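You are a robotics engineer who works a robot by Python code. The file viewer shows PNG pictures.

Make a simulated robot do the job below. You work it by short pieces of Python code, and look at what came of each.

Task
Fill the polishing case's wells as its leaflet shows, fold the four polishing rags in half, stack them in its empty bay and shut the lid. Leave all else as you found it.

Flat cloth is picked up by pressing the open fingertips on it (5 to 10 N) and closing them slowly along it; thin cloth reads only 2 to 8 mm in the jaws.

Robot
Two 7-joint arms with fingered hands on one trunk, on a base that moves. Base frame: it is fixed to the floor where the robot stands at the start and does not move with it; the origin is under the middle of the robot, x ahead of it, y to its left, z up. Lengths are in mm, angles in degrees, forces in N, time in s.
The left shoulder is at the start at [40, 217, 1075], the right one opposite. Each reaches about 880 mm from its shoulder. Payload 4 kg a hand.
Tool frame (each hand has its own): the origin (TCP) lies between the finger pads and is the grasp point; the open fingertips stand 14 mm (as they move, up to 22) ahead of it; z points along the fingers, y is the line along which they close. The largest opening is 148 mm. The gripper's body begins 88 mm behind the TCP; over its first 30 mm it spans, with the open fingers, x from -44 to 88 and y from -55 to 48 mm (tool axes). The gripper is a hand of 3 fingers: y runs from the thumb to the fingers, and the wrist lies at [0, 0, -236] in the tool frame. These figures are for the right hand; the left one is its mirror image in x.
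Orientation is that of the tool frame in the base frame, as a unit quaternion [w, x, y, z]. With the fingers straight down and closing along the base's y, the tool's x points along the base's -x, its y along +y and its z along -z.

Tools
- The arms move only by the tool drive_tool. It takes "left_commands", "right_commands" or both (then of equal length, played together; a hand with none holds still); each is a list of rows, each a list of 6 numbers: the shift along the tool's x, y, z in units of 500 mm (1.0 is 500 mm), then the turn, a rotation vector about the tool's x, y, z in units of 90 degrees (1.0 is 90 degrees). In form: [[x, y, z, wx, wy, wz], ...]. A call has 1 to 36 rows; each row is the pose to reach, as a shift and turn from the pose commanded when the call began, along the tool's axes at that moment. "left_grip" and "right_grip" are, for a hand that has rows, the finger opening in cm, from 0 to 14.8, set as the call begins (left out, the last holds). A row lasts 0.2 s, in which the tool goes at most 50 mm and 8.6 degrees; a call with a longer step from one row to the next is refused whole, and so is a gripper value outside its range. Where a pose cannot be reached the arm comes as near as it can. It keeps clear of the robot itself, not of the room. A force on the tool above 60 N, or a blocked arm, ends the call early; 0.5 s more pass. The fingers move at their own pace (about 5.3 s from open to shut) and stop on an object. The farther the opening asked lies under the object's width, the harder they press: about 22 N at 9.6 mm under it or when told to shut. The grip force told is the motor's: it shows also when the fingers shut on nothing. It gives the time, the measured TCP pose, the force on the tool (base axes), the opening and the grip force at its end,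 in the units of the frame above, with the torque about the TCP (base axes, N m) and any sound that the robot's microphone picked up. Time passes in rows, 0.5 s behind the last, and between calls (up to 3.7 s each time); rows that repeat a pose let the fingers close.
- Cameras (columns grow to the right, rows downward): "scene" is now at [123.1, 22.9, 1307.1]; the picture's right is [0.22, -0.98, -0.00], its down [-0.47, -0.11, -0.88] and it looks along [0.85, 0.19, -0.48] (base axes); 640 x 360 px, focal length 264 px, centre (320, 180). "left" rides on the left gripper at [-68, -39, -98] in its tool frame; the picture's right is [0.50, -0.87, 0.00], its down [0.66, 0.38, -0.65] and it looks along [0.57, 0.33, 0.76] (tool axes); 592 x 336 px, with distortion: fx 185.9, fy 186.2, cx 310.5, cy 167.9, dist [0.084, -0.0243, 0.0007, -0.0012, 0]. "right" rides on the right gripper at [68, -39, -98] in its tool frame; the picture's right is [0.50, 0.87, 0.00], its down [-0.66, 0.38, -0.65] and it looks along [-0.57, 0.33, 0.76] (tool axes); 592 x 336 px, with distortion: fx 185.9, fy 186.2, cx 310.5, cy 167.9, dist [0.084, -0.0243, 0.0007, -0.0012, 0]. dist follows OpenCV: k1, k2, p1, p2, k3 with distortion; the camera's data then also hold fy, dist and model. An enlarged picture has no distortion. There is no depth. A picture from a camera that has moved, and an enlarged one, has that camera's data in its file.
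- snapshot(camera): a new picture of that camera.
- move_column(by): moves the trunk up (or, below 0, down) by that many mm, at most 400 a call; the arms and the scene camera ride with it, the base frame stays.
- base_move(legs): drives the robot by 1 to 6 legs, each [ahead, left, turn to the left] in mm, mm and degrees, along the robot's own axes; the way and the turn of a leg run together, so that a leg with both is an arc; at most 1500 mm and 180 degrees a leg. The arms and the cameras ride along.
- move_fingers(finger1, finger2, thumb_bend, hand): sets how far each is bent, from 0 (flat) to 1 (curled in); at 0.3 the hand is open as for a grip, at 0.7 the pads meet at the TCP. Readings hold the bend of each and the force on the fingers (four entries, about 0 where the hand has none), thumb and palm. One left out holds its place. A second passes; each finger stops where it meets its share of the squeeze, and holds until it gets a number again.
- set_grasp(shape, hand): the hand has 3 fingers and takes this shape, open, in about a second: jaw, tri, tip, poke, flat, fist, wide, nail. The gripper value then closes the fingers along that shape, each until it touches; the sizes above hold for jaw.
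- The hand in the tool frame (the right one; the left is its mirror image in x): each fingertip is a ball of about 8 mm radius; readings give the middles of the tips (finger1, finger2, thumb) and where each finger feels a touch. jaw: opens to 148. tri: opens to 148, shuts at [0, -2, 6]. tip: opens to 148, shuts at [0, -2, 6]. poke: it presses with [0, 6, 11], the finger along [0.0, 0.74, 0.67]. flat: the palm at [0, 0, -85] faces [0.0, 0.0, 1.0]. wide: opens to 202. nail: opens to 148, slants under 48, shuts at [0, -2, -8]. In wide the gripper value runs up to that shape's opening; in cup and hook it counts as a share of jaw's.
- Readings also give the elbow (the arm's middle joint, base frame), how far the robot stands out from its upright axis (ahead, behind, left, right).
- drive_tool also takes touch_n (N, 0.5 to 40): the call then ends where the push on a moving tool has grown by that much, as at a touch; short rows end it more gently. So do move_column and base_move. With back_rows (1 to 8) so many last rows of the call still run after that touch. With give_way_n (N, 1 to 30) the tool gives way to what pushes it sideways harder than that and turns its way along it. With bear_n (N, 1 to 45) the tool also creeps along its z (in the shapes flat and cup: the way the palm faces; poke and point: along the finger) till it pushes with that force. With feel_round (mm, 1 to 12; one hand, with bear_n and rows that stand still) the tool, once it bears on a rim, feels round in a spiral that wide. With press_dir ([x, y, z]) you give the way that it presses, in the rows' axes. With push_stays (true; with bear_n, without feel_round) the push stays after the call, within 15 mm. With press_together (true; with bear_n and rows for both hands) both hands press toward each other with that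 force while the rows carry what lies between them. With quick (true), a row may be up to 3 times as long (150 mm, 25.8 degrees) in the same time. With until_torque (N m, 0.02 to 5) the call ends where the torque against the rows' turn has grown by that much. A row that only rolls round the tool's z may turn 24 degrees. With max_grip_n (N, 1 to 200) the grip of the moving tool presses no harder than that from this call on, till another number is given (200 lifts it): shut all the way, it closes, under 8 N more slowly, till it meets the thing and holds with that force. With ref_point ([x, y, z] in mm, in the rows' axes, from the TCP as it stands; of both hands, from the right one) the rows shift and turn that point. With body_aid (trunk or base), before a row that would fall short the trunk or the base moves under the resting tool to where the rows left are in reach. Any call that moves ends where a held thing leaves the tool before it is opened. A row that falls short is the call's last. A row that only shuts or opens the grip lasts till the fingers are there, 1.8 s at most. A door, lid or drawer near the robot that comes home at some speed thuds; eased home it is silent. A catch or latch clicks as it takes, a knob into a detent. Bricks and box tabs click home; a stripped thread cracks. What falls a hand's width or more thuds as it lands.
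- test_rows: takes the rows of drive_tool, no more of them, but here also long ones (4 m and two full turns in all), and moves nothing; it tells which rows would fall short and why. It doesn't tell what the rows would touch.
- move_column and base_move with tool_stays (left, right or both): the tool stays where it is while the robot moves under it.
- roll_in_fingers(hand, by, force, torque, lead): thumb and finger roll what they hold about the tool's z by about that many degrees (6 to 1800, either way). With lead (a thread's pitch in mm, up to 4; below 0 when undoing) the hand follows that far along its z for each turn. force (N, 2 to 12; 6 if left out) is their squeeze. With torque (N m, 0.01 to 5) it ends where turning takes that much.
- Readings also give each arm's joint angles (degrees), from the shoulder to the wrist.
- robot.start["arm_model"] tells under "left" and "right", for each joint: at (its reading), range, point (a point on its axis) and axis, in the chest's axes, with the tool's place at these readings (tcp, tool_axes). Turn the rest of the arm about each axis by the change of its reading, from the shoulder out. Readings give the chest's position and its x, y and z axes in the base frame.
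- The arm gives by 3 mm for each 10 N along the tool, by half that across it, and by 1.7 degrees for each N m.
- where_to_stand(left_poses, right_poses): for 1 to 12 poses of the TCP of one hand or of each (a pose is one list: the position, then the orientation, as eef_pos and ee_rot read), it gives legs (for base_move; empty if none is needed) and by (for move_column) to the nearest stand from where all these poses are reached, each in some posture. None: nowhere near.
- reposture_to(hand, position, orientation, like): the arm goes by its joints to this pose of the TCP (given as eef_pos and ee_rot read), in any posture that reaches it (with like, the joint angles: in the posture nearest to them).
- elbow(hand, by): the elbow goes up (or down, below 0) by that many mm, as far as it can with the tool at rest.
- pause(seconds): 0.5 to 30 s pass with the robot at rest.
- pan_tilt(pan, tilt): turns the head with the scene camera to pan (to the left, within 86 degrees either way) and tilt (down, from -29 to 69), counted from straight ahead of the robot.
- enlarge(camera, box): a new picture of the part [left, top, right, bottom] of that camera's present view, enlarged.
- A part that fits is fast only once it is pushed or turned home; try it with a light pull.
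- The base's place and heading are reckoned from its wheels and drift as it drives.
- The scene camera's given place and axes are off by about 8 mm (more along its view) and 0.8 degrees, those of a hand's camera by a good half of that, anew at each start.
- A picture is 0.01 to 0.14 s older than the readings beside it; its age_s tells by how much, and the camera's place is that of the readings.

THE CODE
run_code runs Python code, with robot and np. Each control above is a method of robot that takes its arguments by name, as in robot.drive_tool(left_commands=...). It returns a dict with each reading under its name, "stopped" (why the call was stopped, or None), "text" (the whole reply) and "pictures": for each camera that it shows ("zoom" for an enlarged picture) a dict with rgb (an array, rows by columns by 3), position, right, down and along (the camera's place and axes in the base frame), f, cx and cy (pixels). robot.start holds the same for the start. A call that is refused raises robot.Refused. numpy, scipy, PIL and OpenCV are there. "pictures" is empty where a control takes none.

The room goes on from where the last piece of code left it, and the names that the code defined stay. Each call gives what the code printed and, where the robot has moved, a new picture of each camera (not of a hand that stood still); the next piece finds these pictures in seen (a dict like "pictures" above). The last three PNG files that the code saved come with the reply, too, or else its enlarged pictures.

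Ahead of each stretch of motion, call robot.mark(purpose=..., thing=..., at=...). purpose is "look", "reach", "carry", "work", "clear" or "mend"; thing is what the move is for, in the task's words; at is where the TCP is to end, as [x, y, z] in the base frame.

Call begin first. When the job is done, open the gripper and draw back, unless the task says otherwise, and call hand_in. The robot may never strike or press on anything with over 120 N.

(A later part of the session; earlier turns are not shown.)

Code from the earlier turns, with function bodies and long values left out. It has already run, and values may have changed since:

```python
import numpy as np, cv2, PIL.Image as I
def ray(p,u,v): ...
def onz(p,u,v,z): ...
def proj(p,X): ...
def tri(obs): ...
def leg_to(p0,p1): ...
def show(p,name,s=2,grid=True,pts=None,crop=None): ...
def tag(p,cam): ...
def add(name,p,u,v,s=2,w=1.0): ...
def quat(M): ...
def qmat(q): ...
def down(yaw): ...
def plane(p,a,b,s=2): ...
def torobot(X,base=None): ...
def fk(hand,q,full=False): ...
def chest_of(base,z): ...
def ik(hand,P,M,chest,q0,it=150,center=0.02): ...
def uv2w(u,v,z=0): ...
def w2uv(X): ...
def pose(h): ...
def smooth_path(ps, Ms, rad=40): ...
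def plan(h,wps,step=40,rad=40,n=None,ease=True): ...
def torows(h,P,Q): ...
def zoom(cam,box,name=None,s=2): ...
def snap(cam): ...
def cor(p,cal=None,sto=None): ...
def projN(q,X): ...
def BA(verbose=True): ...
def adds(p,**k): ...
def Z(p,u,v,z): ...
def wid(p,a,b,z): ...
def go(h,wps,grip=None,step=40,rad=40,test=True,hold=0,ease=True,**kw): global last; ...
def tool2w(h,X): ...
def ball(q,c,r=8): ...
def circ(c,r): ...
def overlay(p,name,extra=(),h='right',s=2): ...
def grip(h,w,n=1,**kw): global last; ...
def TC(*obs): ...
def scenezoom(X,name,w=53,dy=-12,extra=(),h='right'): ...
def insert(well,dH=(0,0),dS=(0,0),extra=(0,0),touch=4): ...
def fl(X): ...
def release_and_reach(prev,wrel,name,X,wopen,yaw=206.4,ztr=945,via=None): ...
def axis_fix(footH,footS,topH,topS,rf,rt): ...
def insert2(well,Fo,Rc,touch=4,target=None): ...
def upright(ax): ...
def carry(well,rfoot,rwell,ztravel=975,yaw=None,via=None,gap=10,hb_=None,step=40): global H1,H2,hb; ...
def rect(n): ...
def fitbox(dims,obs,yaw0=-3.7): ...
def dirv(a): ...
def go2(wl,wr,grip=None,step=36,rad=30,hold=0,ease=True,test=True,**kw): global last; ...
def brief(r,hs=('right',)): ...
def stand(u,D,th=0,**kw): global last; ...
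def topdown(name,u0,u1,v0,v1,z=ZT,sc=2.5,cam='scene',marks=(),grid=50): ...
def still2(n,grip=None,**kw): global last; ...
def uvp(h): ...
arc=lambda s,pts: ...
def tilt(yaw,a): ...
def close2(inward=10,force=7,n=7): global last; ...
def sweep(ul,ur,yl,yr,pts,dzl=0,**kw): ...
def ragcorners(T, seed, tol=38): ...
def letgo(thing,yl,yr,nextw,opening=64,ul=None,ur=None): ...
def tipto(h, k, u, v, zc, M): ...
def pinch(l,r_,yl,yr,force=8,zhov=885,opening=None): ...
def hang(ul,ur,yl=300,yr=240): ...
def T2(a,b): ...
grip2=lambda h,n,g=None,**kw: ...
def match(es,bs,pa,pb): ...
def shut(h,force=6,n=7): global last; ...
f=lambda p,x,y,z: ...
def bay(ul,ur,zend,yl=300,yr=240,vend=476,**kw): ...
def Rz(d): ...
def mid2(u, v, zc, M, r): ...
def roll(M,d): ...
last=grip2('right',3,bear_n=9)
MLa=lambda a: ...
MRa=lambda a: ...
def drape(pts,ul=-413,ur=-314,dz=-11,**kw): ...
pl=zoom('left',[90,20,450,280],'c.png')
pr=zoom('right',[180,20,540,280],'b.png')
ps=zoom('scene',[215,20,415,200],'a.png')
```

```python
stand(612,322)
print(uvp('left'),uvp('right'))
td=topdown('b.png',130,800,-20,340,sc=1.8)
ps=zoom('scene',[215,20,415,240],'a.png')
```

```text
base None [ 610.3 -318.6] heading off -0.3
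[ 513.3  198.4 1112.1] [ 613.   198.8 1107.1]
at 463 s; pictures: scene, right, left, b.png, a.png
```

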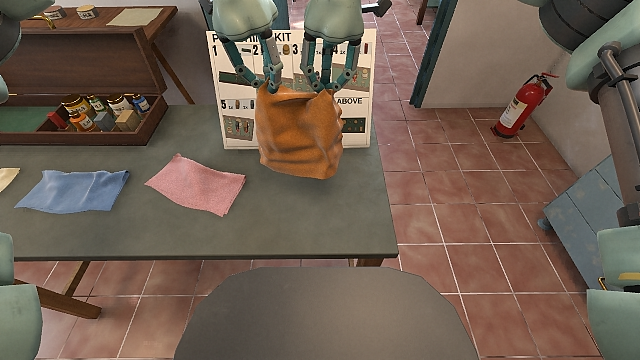

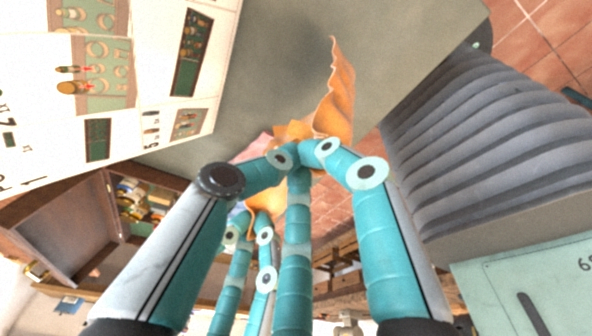

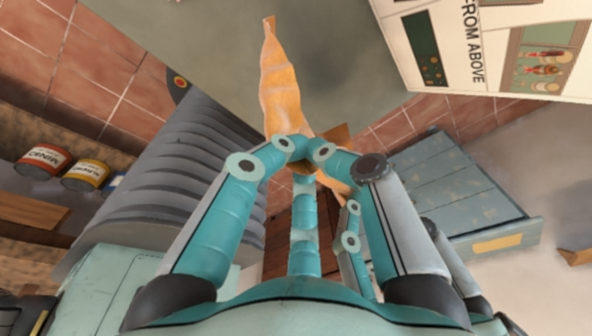

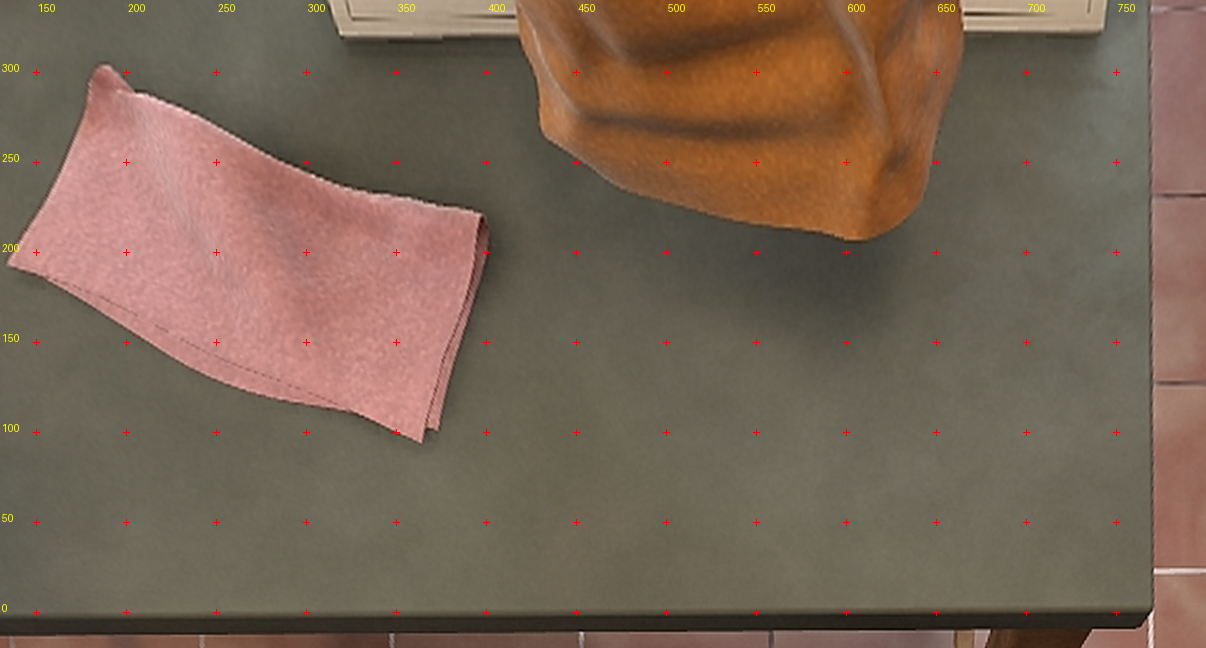

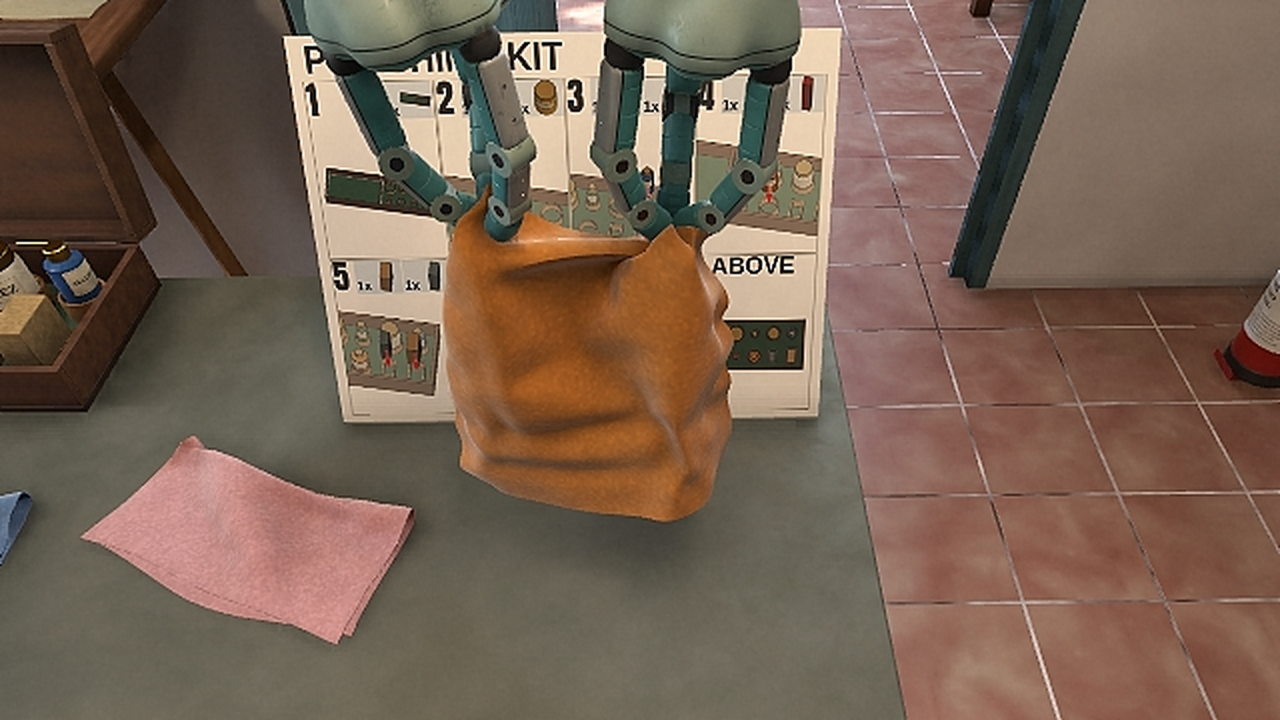

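```python
drape([(250,1100,6),(278,1062,10),(268,1040,10),(200,995,8),(120,930,5),(60,880,3),(32,852,2)],ul=545,ur=644,dz=-4,step=22,rad=25)
td=topdown('a.png',420,790,-20,330,sc=3); pl=zoom('left',[170,0,560,300],'c.png'); pr=zoom('right',[30,0,420,300],'b.png')
```

```text
t 468.7 stopped: None []
  left uv [544.5  32.6 851.2] F [-0.4, 0.2, -0.1] w 0.0 gf 20.2 ff [0.1, 0.1, 0.1, 0.0, 0.0, 0.1] 
    tips [[-5.4, 1.6, 7.8], [6.6, 7.1, 8.0], [-0.5, -5.9, 6.8]] q [80.0, 32.0, -96.0, 131.0, -136.0, 94.0, 65.0] chest z 1165.2
  right uv [643.5  34.1 848.4] F [-0.2, 0.4, 0.7] w 0.0 gf 20.3 ff [0.0, 0.0, 0.1, 0.0, 0.1, 0.1] 
    tips [[6.9, 4.4, 4.7], [-8.3, 4.1, 6.0], [0.1, -2.7, 7.2]] q [81.0, 24.0, -97.0, 127.0, -136.0, 96.0, 72.0] chest z 1165.2
at 469 s; pictures: scene, right, left, a.png, c.png, b.png
```

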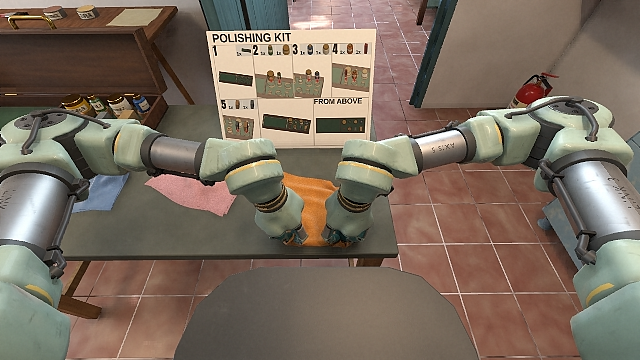

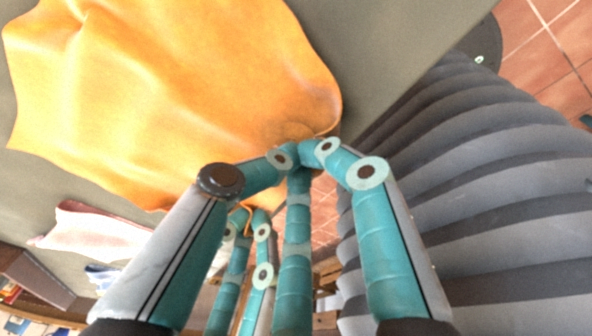

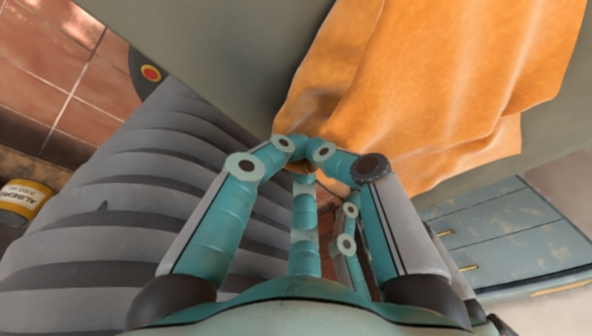

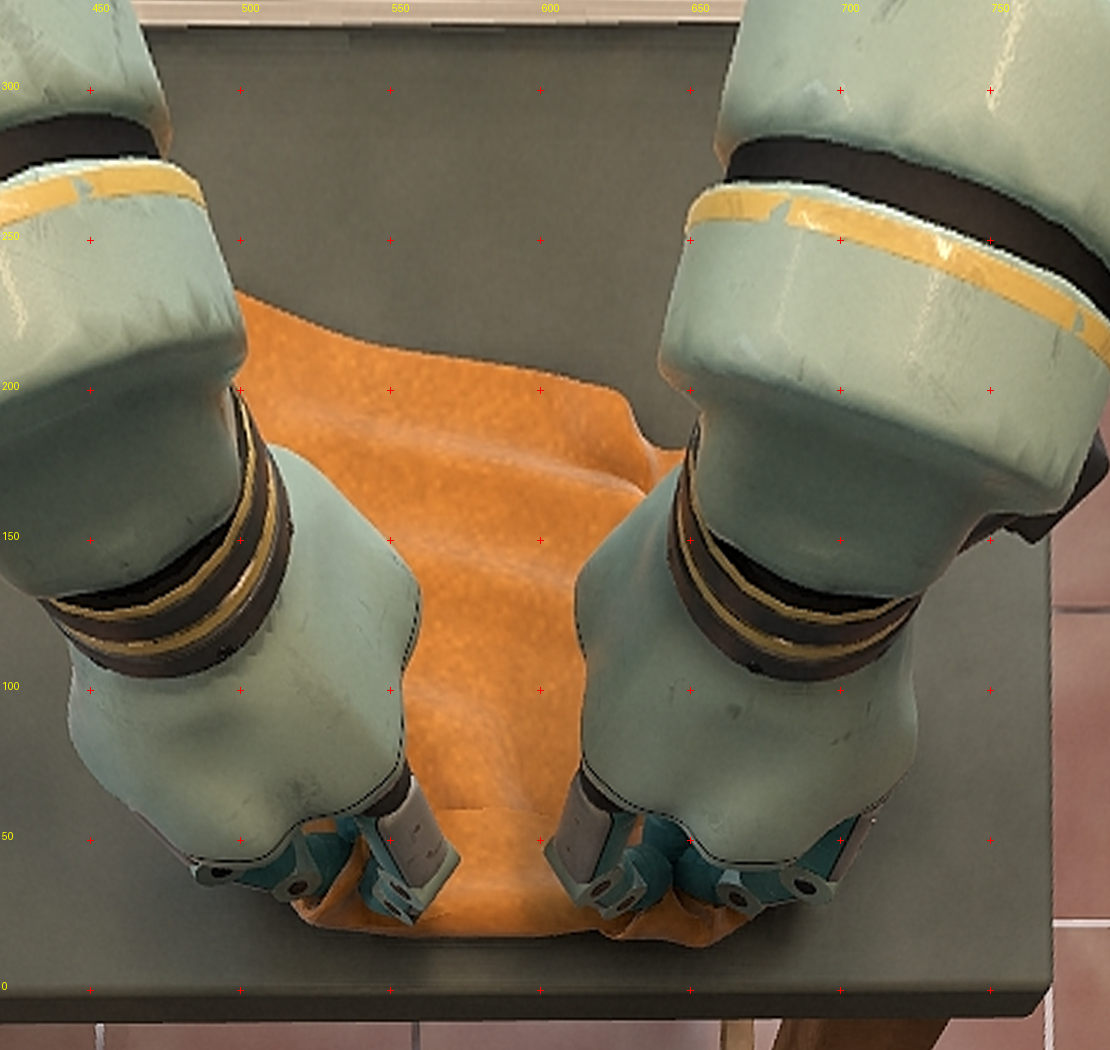

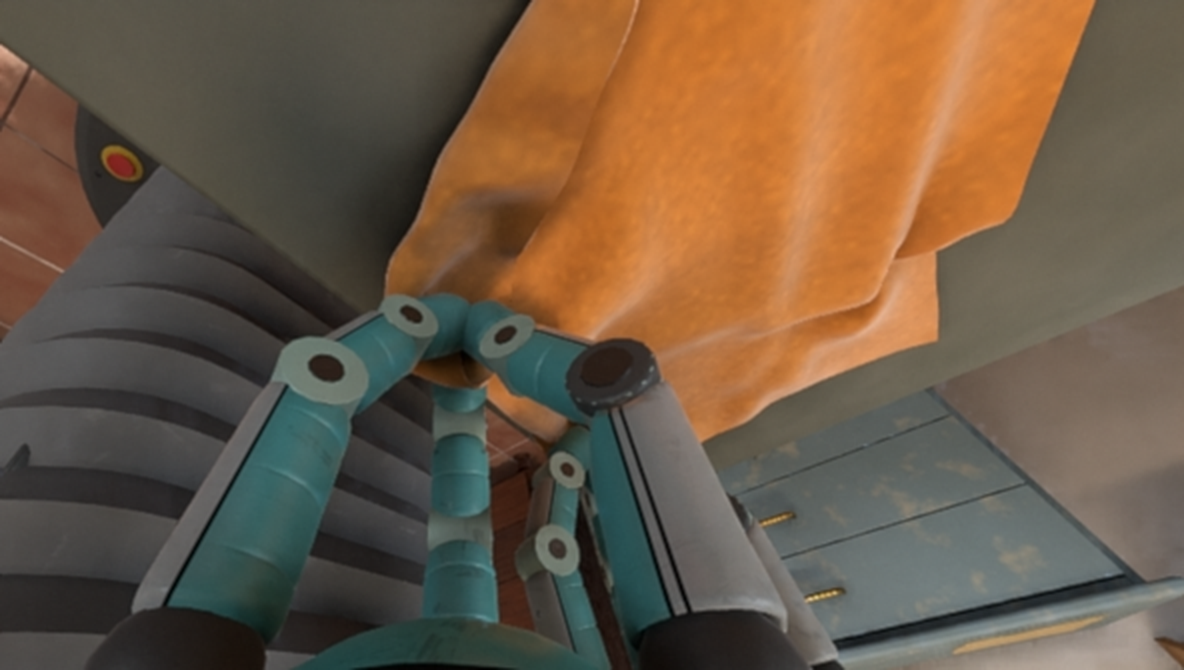

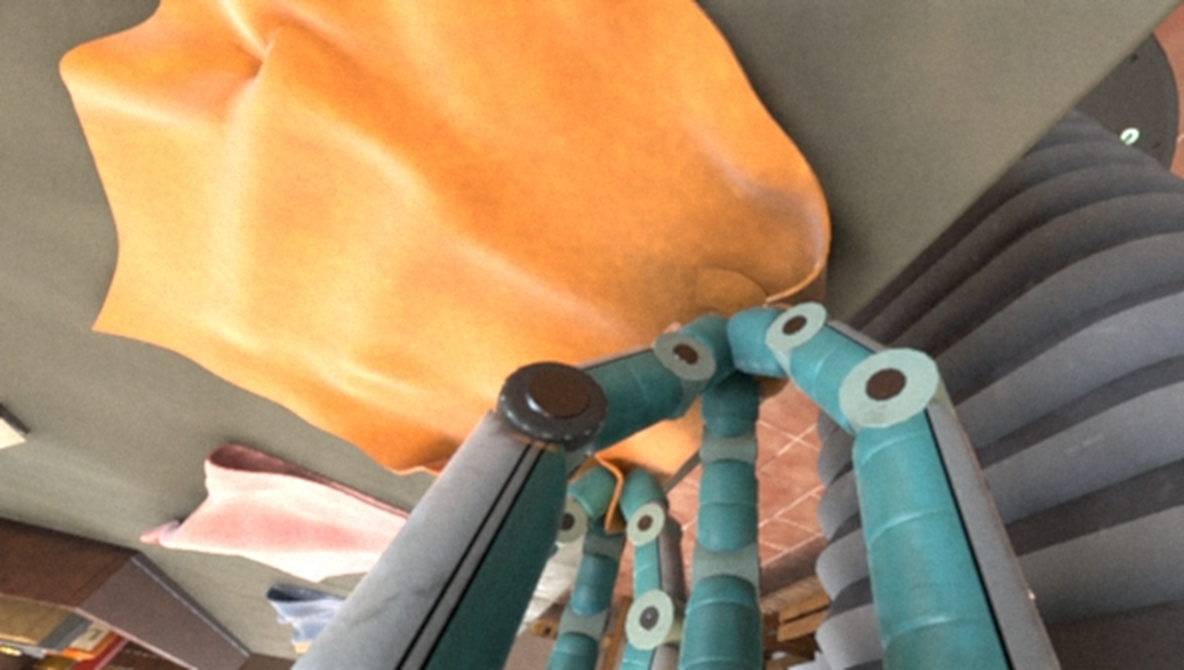

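```python
still2(1,grip=36)
go2([uv2w(540,32,895),(uv2w(470,90,950),tilt(300,0))],[uv2w(650,34,895),(uv2w(735,90,950),tilt(240,0))],grip=56,step=28,rad=25,hold=1)
td=topdown('a.png',420,790,-20,300,sc=3); pl=zoom('left',[170,20,500,270],'c.png'); pr=zoom('right',[110,20,440,270],'b.png')
```

```text
t 469.8 stopped: None []
  left uv [544.4  32.7 851.2] F [-0.5, -0.2, 0.2] w 37.9 gf 0.1 ff [0.0, 0.0, 0.1, 0.0, 0.0, 0.0] 
    tips [[-22.9, 13.1, 5.0], [22.7, 13.4, 4.8], [-0.5, -25.8, 5.4]] q [80.0, 32.0, -96.0, 131.0, -136.0, 94.0, 65.0] chest z 1165.2
  right uv [643.5  34.2 848.4] F [0.0, 0.5, 0.5] w 34.9 gf 0.0 ff [0.1, 0.1, 0.1, 0.0, 0.0, 0.1] 
    tips [[22.1, 12.7, 6.3], [-22.2, 12.7, 6.4], [0.4, -26.1, 6.6]] q [81.0, 24.0, -97.0, 127.0, -136.0, 96.0, 72.0] chest z 1165.2
t 472.4 stopped: None []
  left uv [470.3  90.3 950.7] F [0.2, -0.2, 0.1] w 56.6 gf 0.0 ff [0.1, 0.1, 0.0, 0.0, 0.1, 0.0] 
    tips [[-30.6, 18.0, 5.7], [30.8, 17.8, 6.9], [-0.4, -35.6, 6.0]] q [93.0, 37.0, -89.0, 121.0, -123.0, 111.0, 78.0] chest z 1165.2
  right uv [735.7  89.2 949. ] F [-0.7, 0.0, -0.5] w 54.9 gf 0.0 ff [0.1, 0.0, 0.1, 0.0, 0.0, 0.1] 
    tips [[31.1, 18.1, 6.0], [-31.2, 18.4, 6.3], [0.2, -36.2, 6.2]] q [92.0, 35.0, -89.0, 121.0, -123.0, 110.0, 80.0] chest z 1165.2
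at 472 s; pictures: scene, right, left, a.png, c.png, b.png
```

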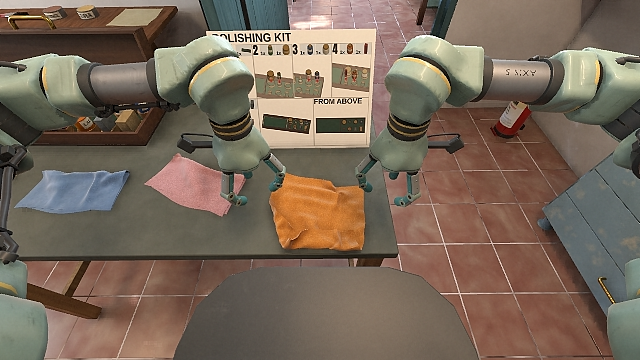

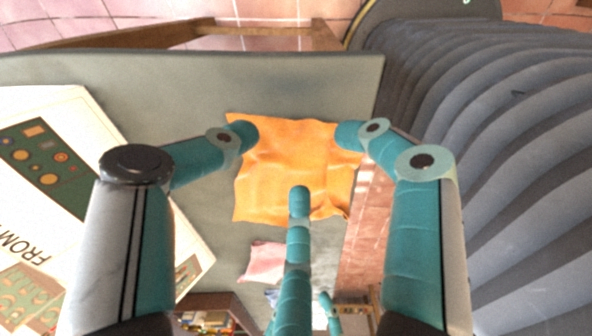

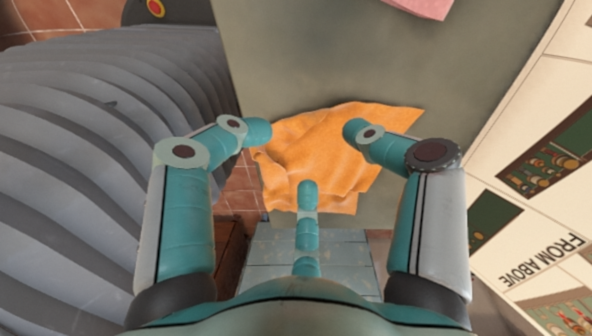

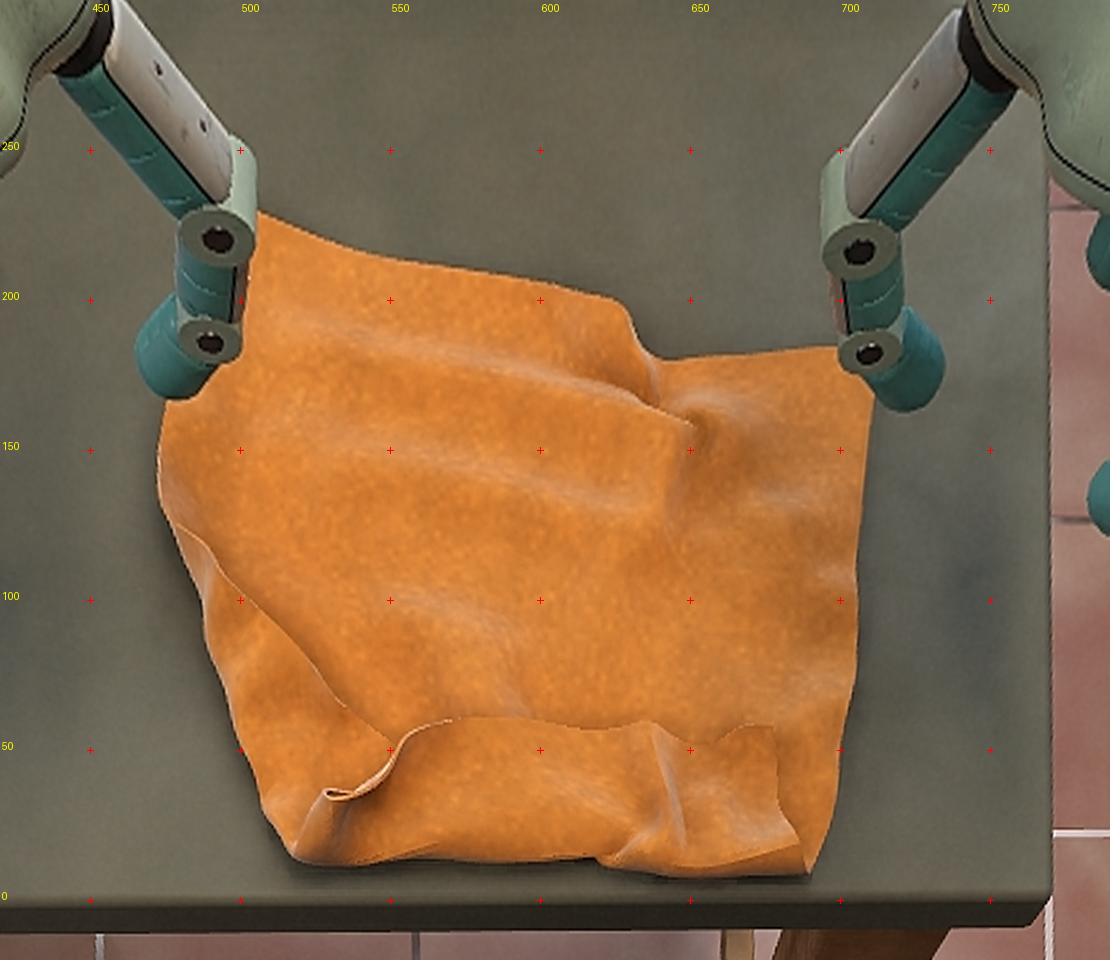

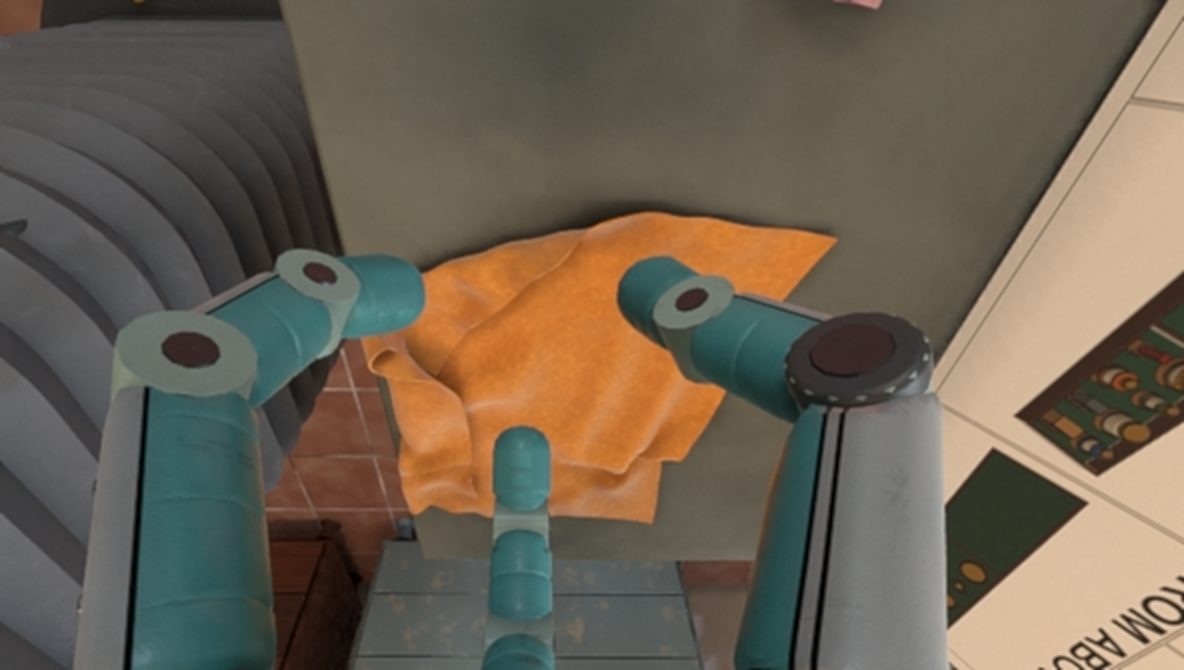

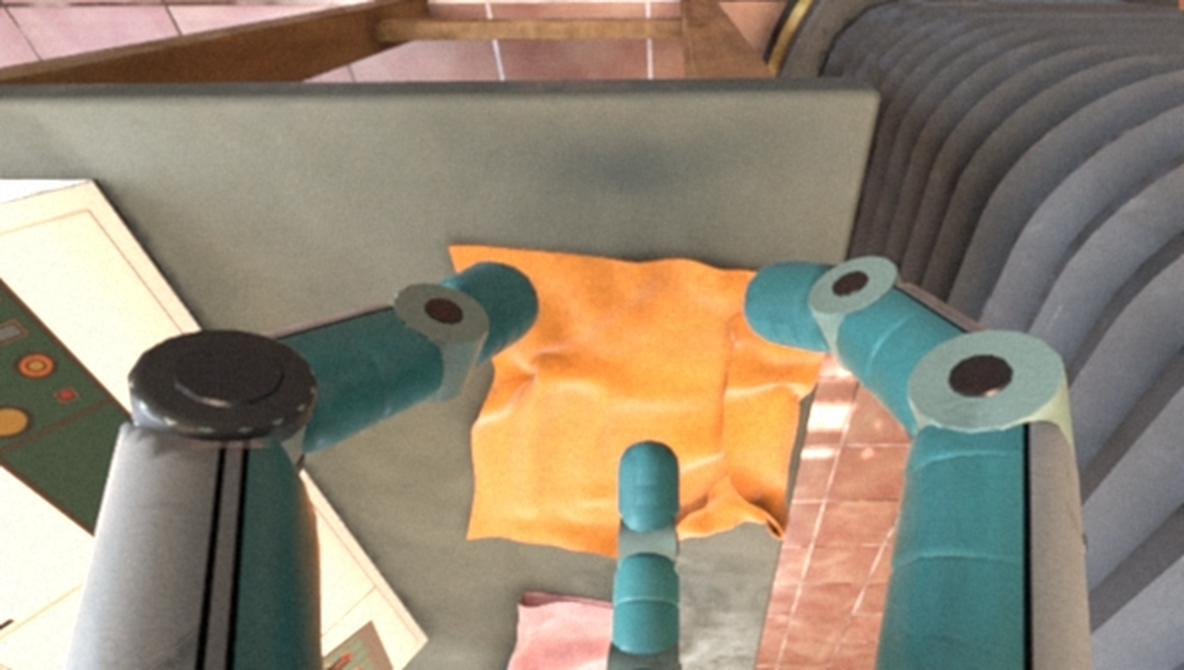

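```python
ML=tilt(300,15); MR=tilt(240,15)
go2([tipto('left',0,505,212,868,ML),tipto('left',0,505,213,828.7,ML)],[tipto('right',0,697,168,868,MR),tipto('right',0,697,169,828.2,MR)],step=24,rad=15)
go2([tipto('left',0,491,218,828.7,ML)],[tipto('right',0,718,213,828.2,MR)],step=8,ease=False)
l,r_=uvp('left'),uvp('right')
go2([uv2w(l[0],l[1]-2,875),(uv2w(520,150,925),tilt(300,10))],[uv2w(r_[0],r_[1]-2,875),(uv2w(705,150,925),tilt(240,10))],step=26,rad=18,hold=1)
td=topdown('a.png',420,790,-20,300,sc=3); pl=zoom('left',[170,20,500,270],'c.png'); pr=zoom('right',[110,20,440,270],'b.png')
```

```text
t 475.0 stopped: None []
  left uv [522.5 240.9 843.1] F [0.1, -0.4, 2.2] w 56.6 gf 0.1 ff [0.0, 0.0, 0.1, 0.2, 0.0, 0.0] 
    tips [[-29.9, 17.5, 4.9], [30.8, 17.8, 6.9], [-0.4, -35.6, 6.0]] q [82.0, 24.0, -95.0, 95.0, -141.0, 94.0, 76.0] chest z 1165.3
  right uv [680.1 197.8 843.2] F [0.3, -1.8, 4.0] w 55.0 gf 0.0 ff [0.1, 0.1, 0.0, 0.0, 0.1, 0.0] 
    tips [[30.4, 17.2, 5.3], [-31.2, 18.4, 6.3], [0.2, -36.2, 6.2]] q [82.0, 24.0, -96.0, 104.0, -144.0, 97.0, 84.0] chest z 1165.3
t 476.7 stopped: None []
  left uv [509.6 246.  842.7] F [3.0, -0.9, 3.1] w 56.3 gf 0.1 ff [0.1, 0.0, 0.1, 0.0, 0.0, 0.0] 
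    tips [[-30.7, 16.7, 4.9], [30.8, 17.8, 6.9], [-0.4, -35.6, 6.0]] q [81.0, 26.0, -94.0, 94.0, -140.0, 93.0, 74.0] chest z 1165.3
  right uv [698.1 238.7 843.2] F [-3.7, -5.0, 6.6] w 54.6 gf 0.1 ff [0.0, 0.0, 0.0, 0.1, 0.0, 0.0] 
    tips [[29.4, 18.1, 6.3], [-31.2, 18.4, 6.3], [0.2, -36.2, 6.2]] q [82.0, 24.0, -95.0, 95.0, -140.0, 93.0, 76.0] chest z 1165.3
t 478.6 stopped: None []
  left uv [517.9 150.4 922.3] F [0.0, 0.2, 0.0] w 56.6 gf 0.2 ff [0.0, 0.0, 0.1, 0.0, 0.0, 0.0] 
    tips [[-31.7, 17.8, 5.0], [30.8, 17.8, 6.9], [-0.4, -35.6, 6.0]] q [90.0, 29.0, -92.0, 115.0, -135.0, 106.0, 82.0] chest z 1165.2
  right uv [707.5 152.1 921. ] F [-0.3, 0.4, -0.6] w 55.0 gf 0.0 ff [0.1, 0.0, 0.0, 0.1, 0.1, 0.0] 
    tips [[30.8, 18.2, 6.1], [-31.2, 18.4, 6.3], [0.2, -36.2, 6.2]] q [90.0, 30.0, -92.0, 115.0, -135.0, 105.0, 82.0] chest z 1165.2
at 479 s; pictures: scene, right, left, a.png, c.png, b.png
```

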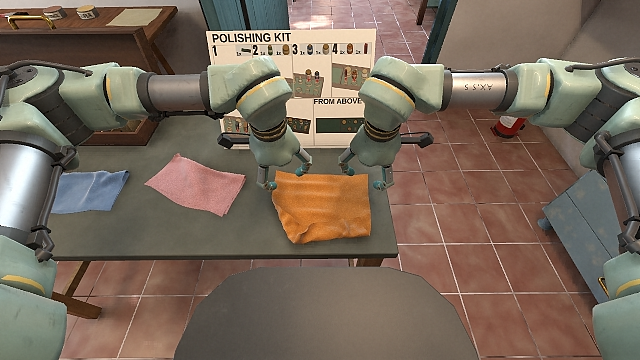

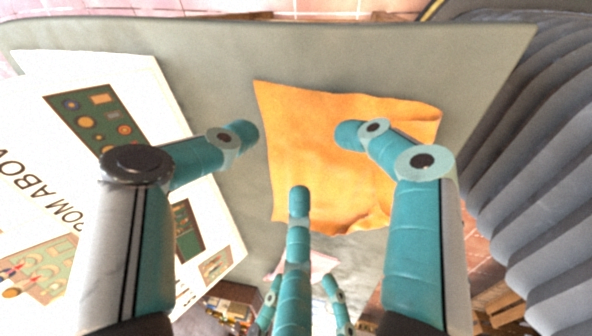

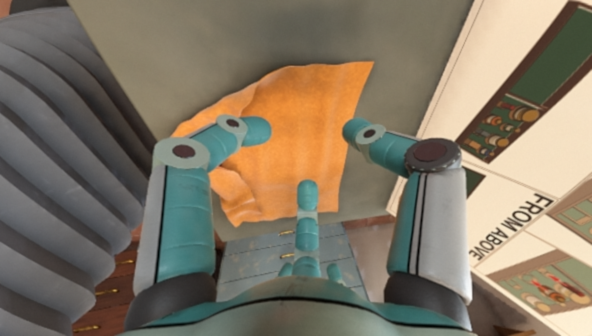

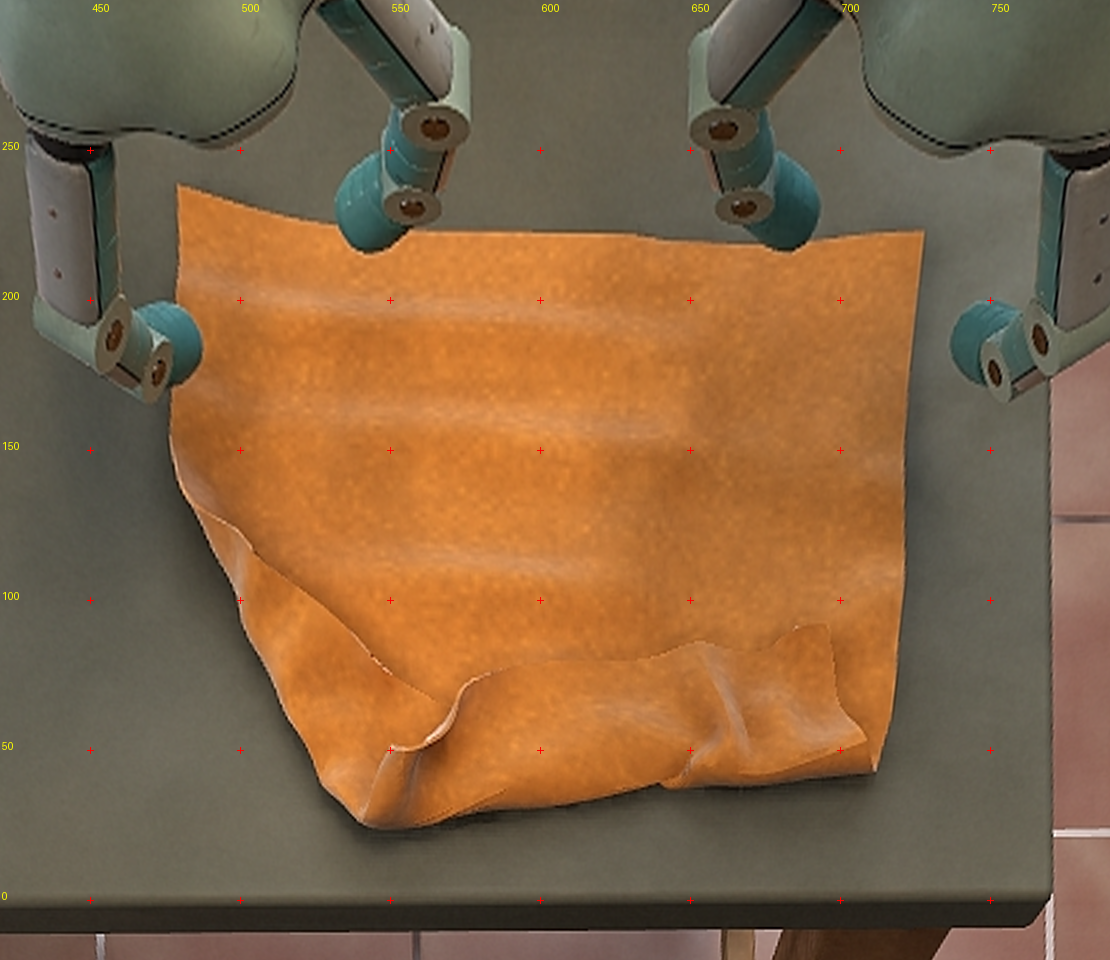

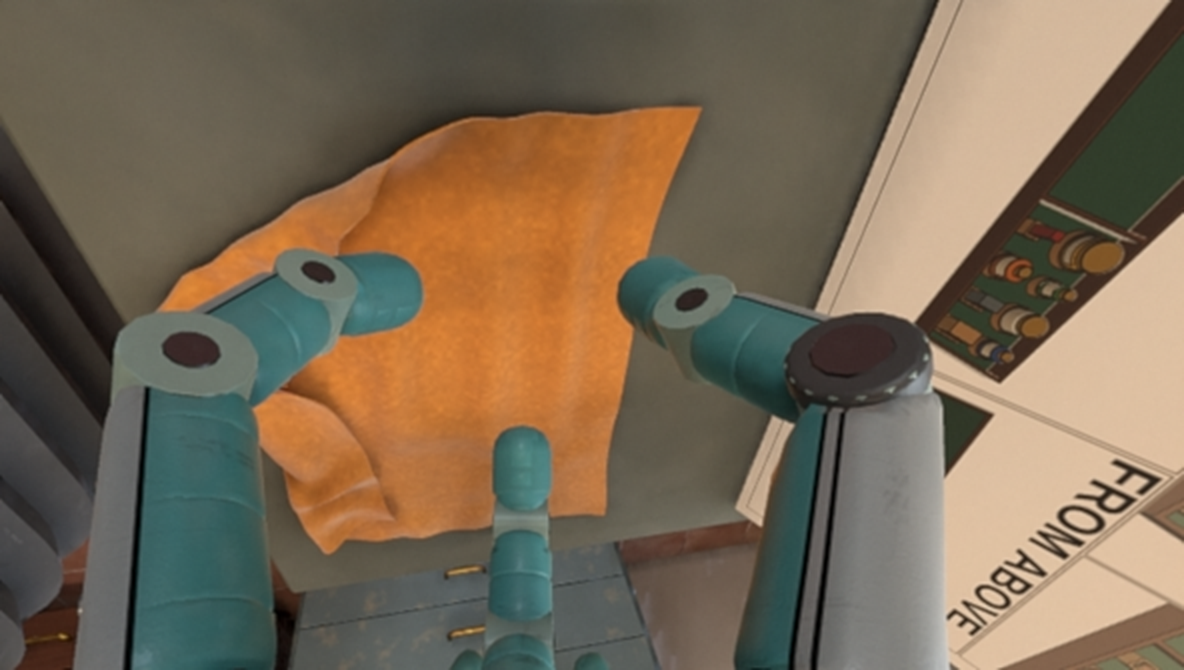

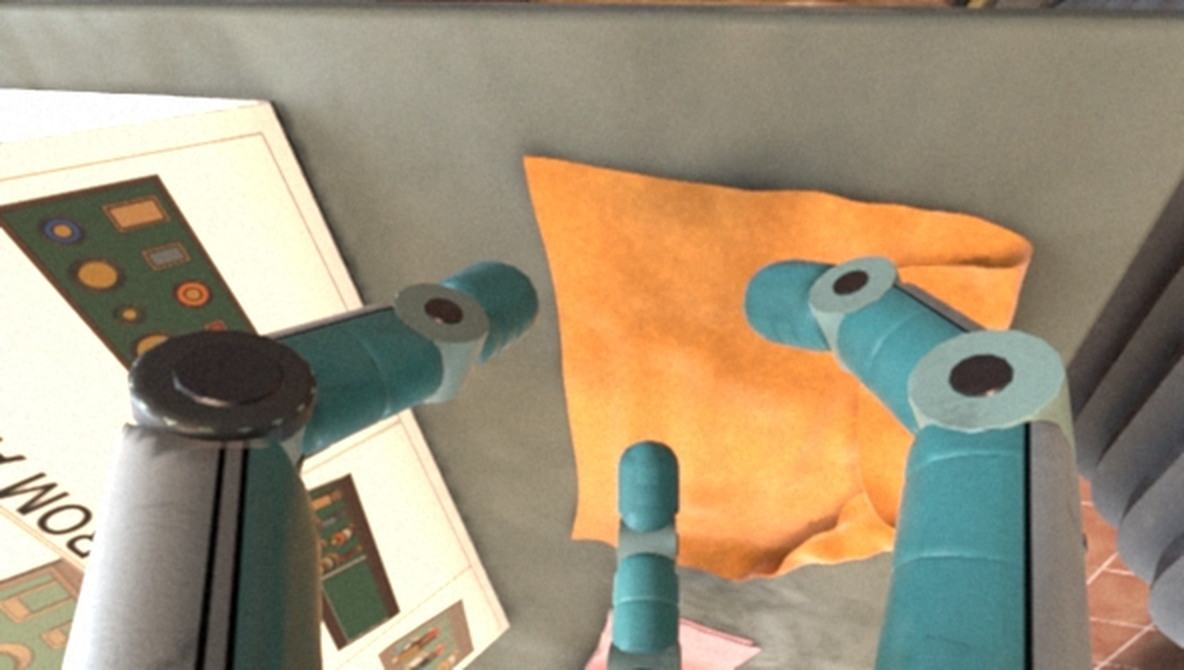

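```python
import inspect
td=topdown('td.png',430,790,-20,300,z=822,sc=3)
for c in ('left','right'):
    p=snap(c); I.fromarray(p['rgb']).resize((1184,672),I.LANCZOS).save(c+'.png')
print(uvp('left'),uvp('right'),last['left_fingertips'],last['right_fingertips'])
print(last['text'])
```

```text
[517.9 150.4 922.3] [707.5 152.1 921. ] [[-31.7, 17.8, 5.0], [30.8, 17.8, 6.9], [-0.4, -35.6, 6.0]] [[30.8, 18.2, 6.1], [-31.2, 18.4, 6.3], [0.2, -36.2, 6.2]]
t: 478.6
left_eef_pos: [1679.4, -329.7, 922.3]
left_ee_rot: [-0.085, 0.971, 0.223, 0.025]
left_contact_force: [0.0, 0.2, 0.0]
left_wrist_torque: [-0.02, 0.02, -0.02]
left_gripper_width: 56.6
left_grasp_force: 0.2
left_shape: jaw
left_bend: [0.55, 0.55, 0.55]
left_finger forces: [0.0, 0.0, 0.1, 0.0, 0.0, 0.0]
left_fingertips: [[-31.7, 17.8, 5.0], [30.8, 17.8, 6.9], [-0.4, -35.6, 6.0]]
left_joint angles: [89.9, 29.0, -91.6, 114.7, -135.0, 106.4, 82.0]
left_elbow: [1399.0, -409.0, 1165.0]
right_eef_pos: [1868.8, -339.9, 921.0]
right_ee_rot: [-0.092, 0.953, -0.287, -0.022]
right_contact_force: [-0.3, 0.4, -0.6]
right_wrist_torque: [-0.04, -0.03, -0.01]
right_gripper_width: 55.0
right_grasp_force: 0.0
right_shape: jaw
right_bend: [0.55, 0.55, 0.55]
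right_finger forces: [0.1, 0.0, 0.0, 0.1, 0.1, 0.0]
right_fingertips: [[30.8, 18.2, 6.1], [-31.2, 18.4, 6.3], [0.2, -36.2, 6.2]]
right_joint angles: [90.2, 29.7, -92.3, 115.0, -135.1, 105.3, 82.4]
right_elbow: [2136.0, -460.0, 1166.0]
left joints allow a turn about the tool's z of: [270.0, -110.0]
right joints allow a turn about the tool's z of: [110.0, -270.0]
trunk travel left (down, up): [-337.0, 169.0]
robot x, y, heading: [1742.2, -803.6, 86.1]
stands out: [530.0, 280.0, 430.0, 430.0]
chest position: [1741.5, -801.1, 1165.2]
chest axes: [[0.0658, 0.9978, -0.0048], [-0.9978, 0.0658, 0.0], [0.0004, 0.0048, 1.0]]
head pan, tilt: [0.0, 52.0]
at 479 s; pictures: td.png, left.png, right.png
```

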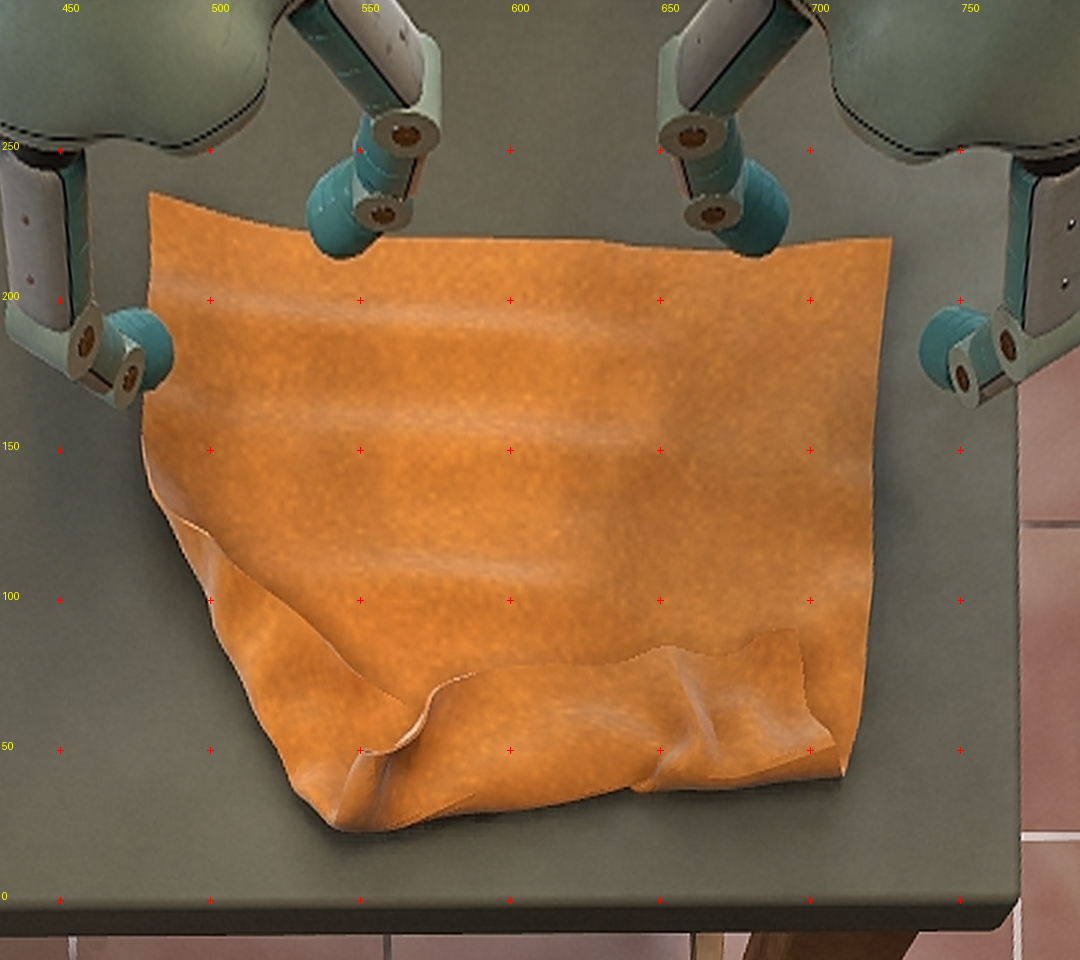

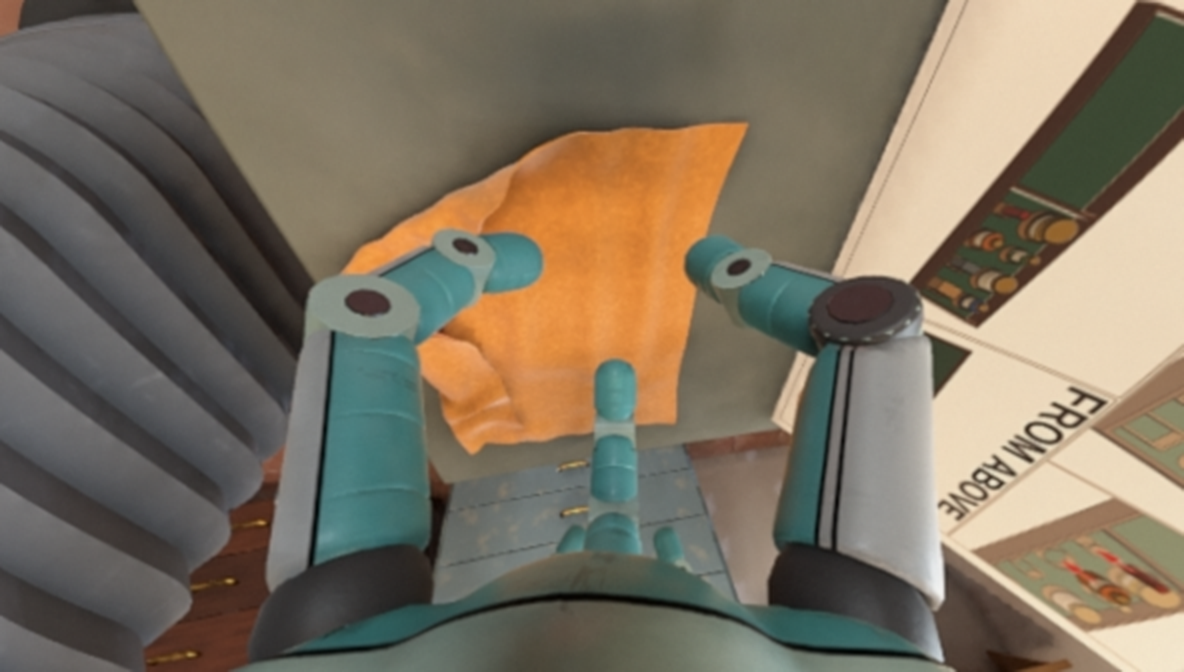

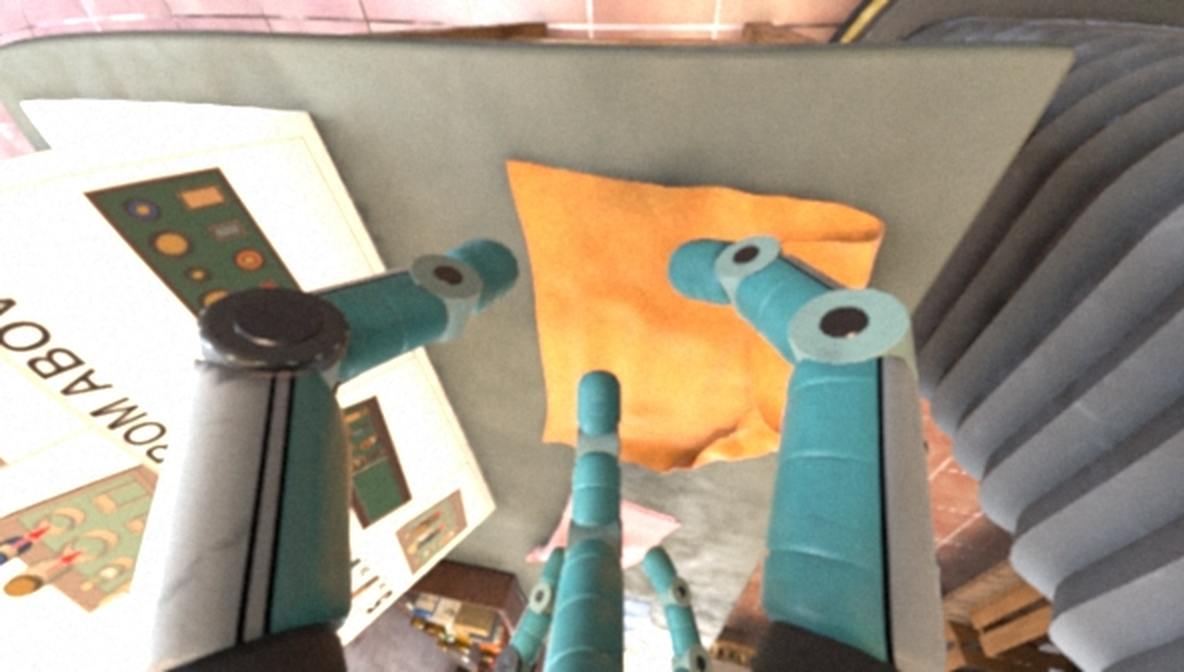

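```python
def zat(cam,u,v,z,half,name,s=2):
    q=cor(snap(cam)); x,y=proj(q,uv2w(u,v,z)); W,H=(640,360) if cam=='scene' else (592,336)
    hw=half; hh=half*H/W
    x=np.clip(x,hw,W-hw); y=np.clip(y,hh,H-hh)
    return zoom(cam,[float(x-hw),float(y-hh),float(x+hw),float(y+hh)],name,s)
a=zat('scene',555,70,825,45,'a.png')
b=zat('left',555,60,825,70,'b.png')
c=zat('right',565,60,825,55,'c.png')
```

```text
at 479 s; pictures: a.png, b.png, c.png
```

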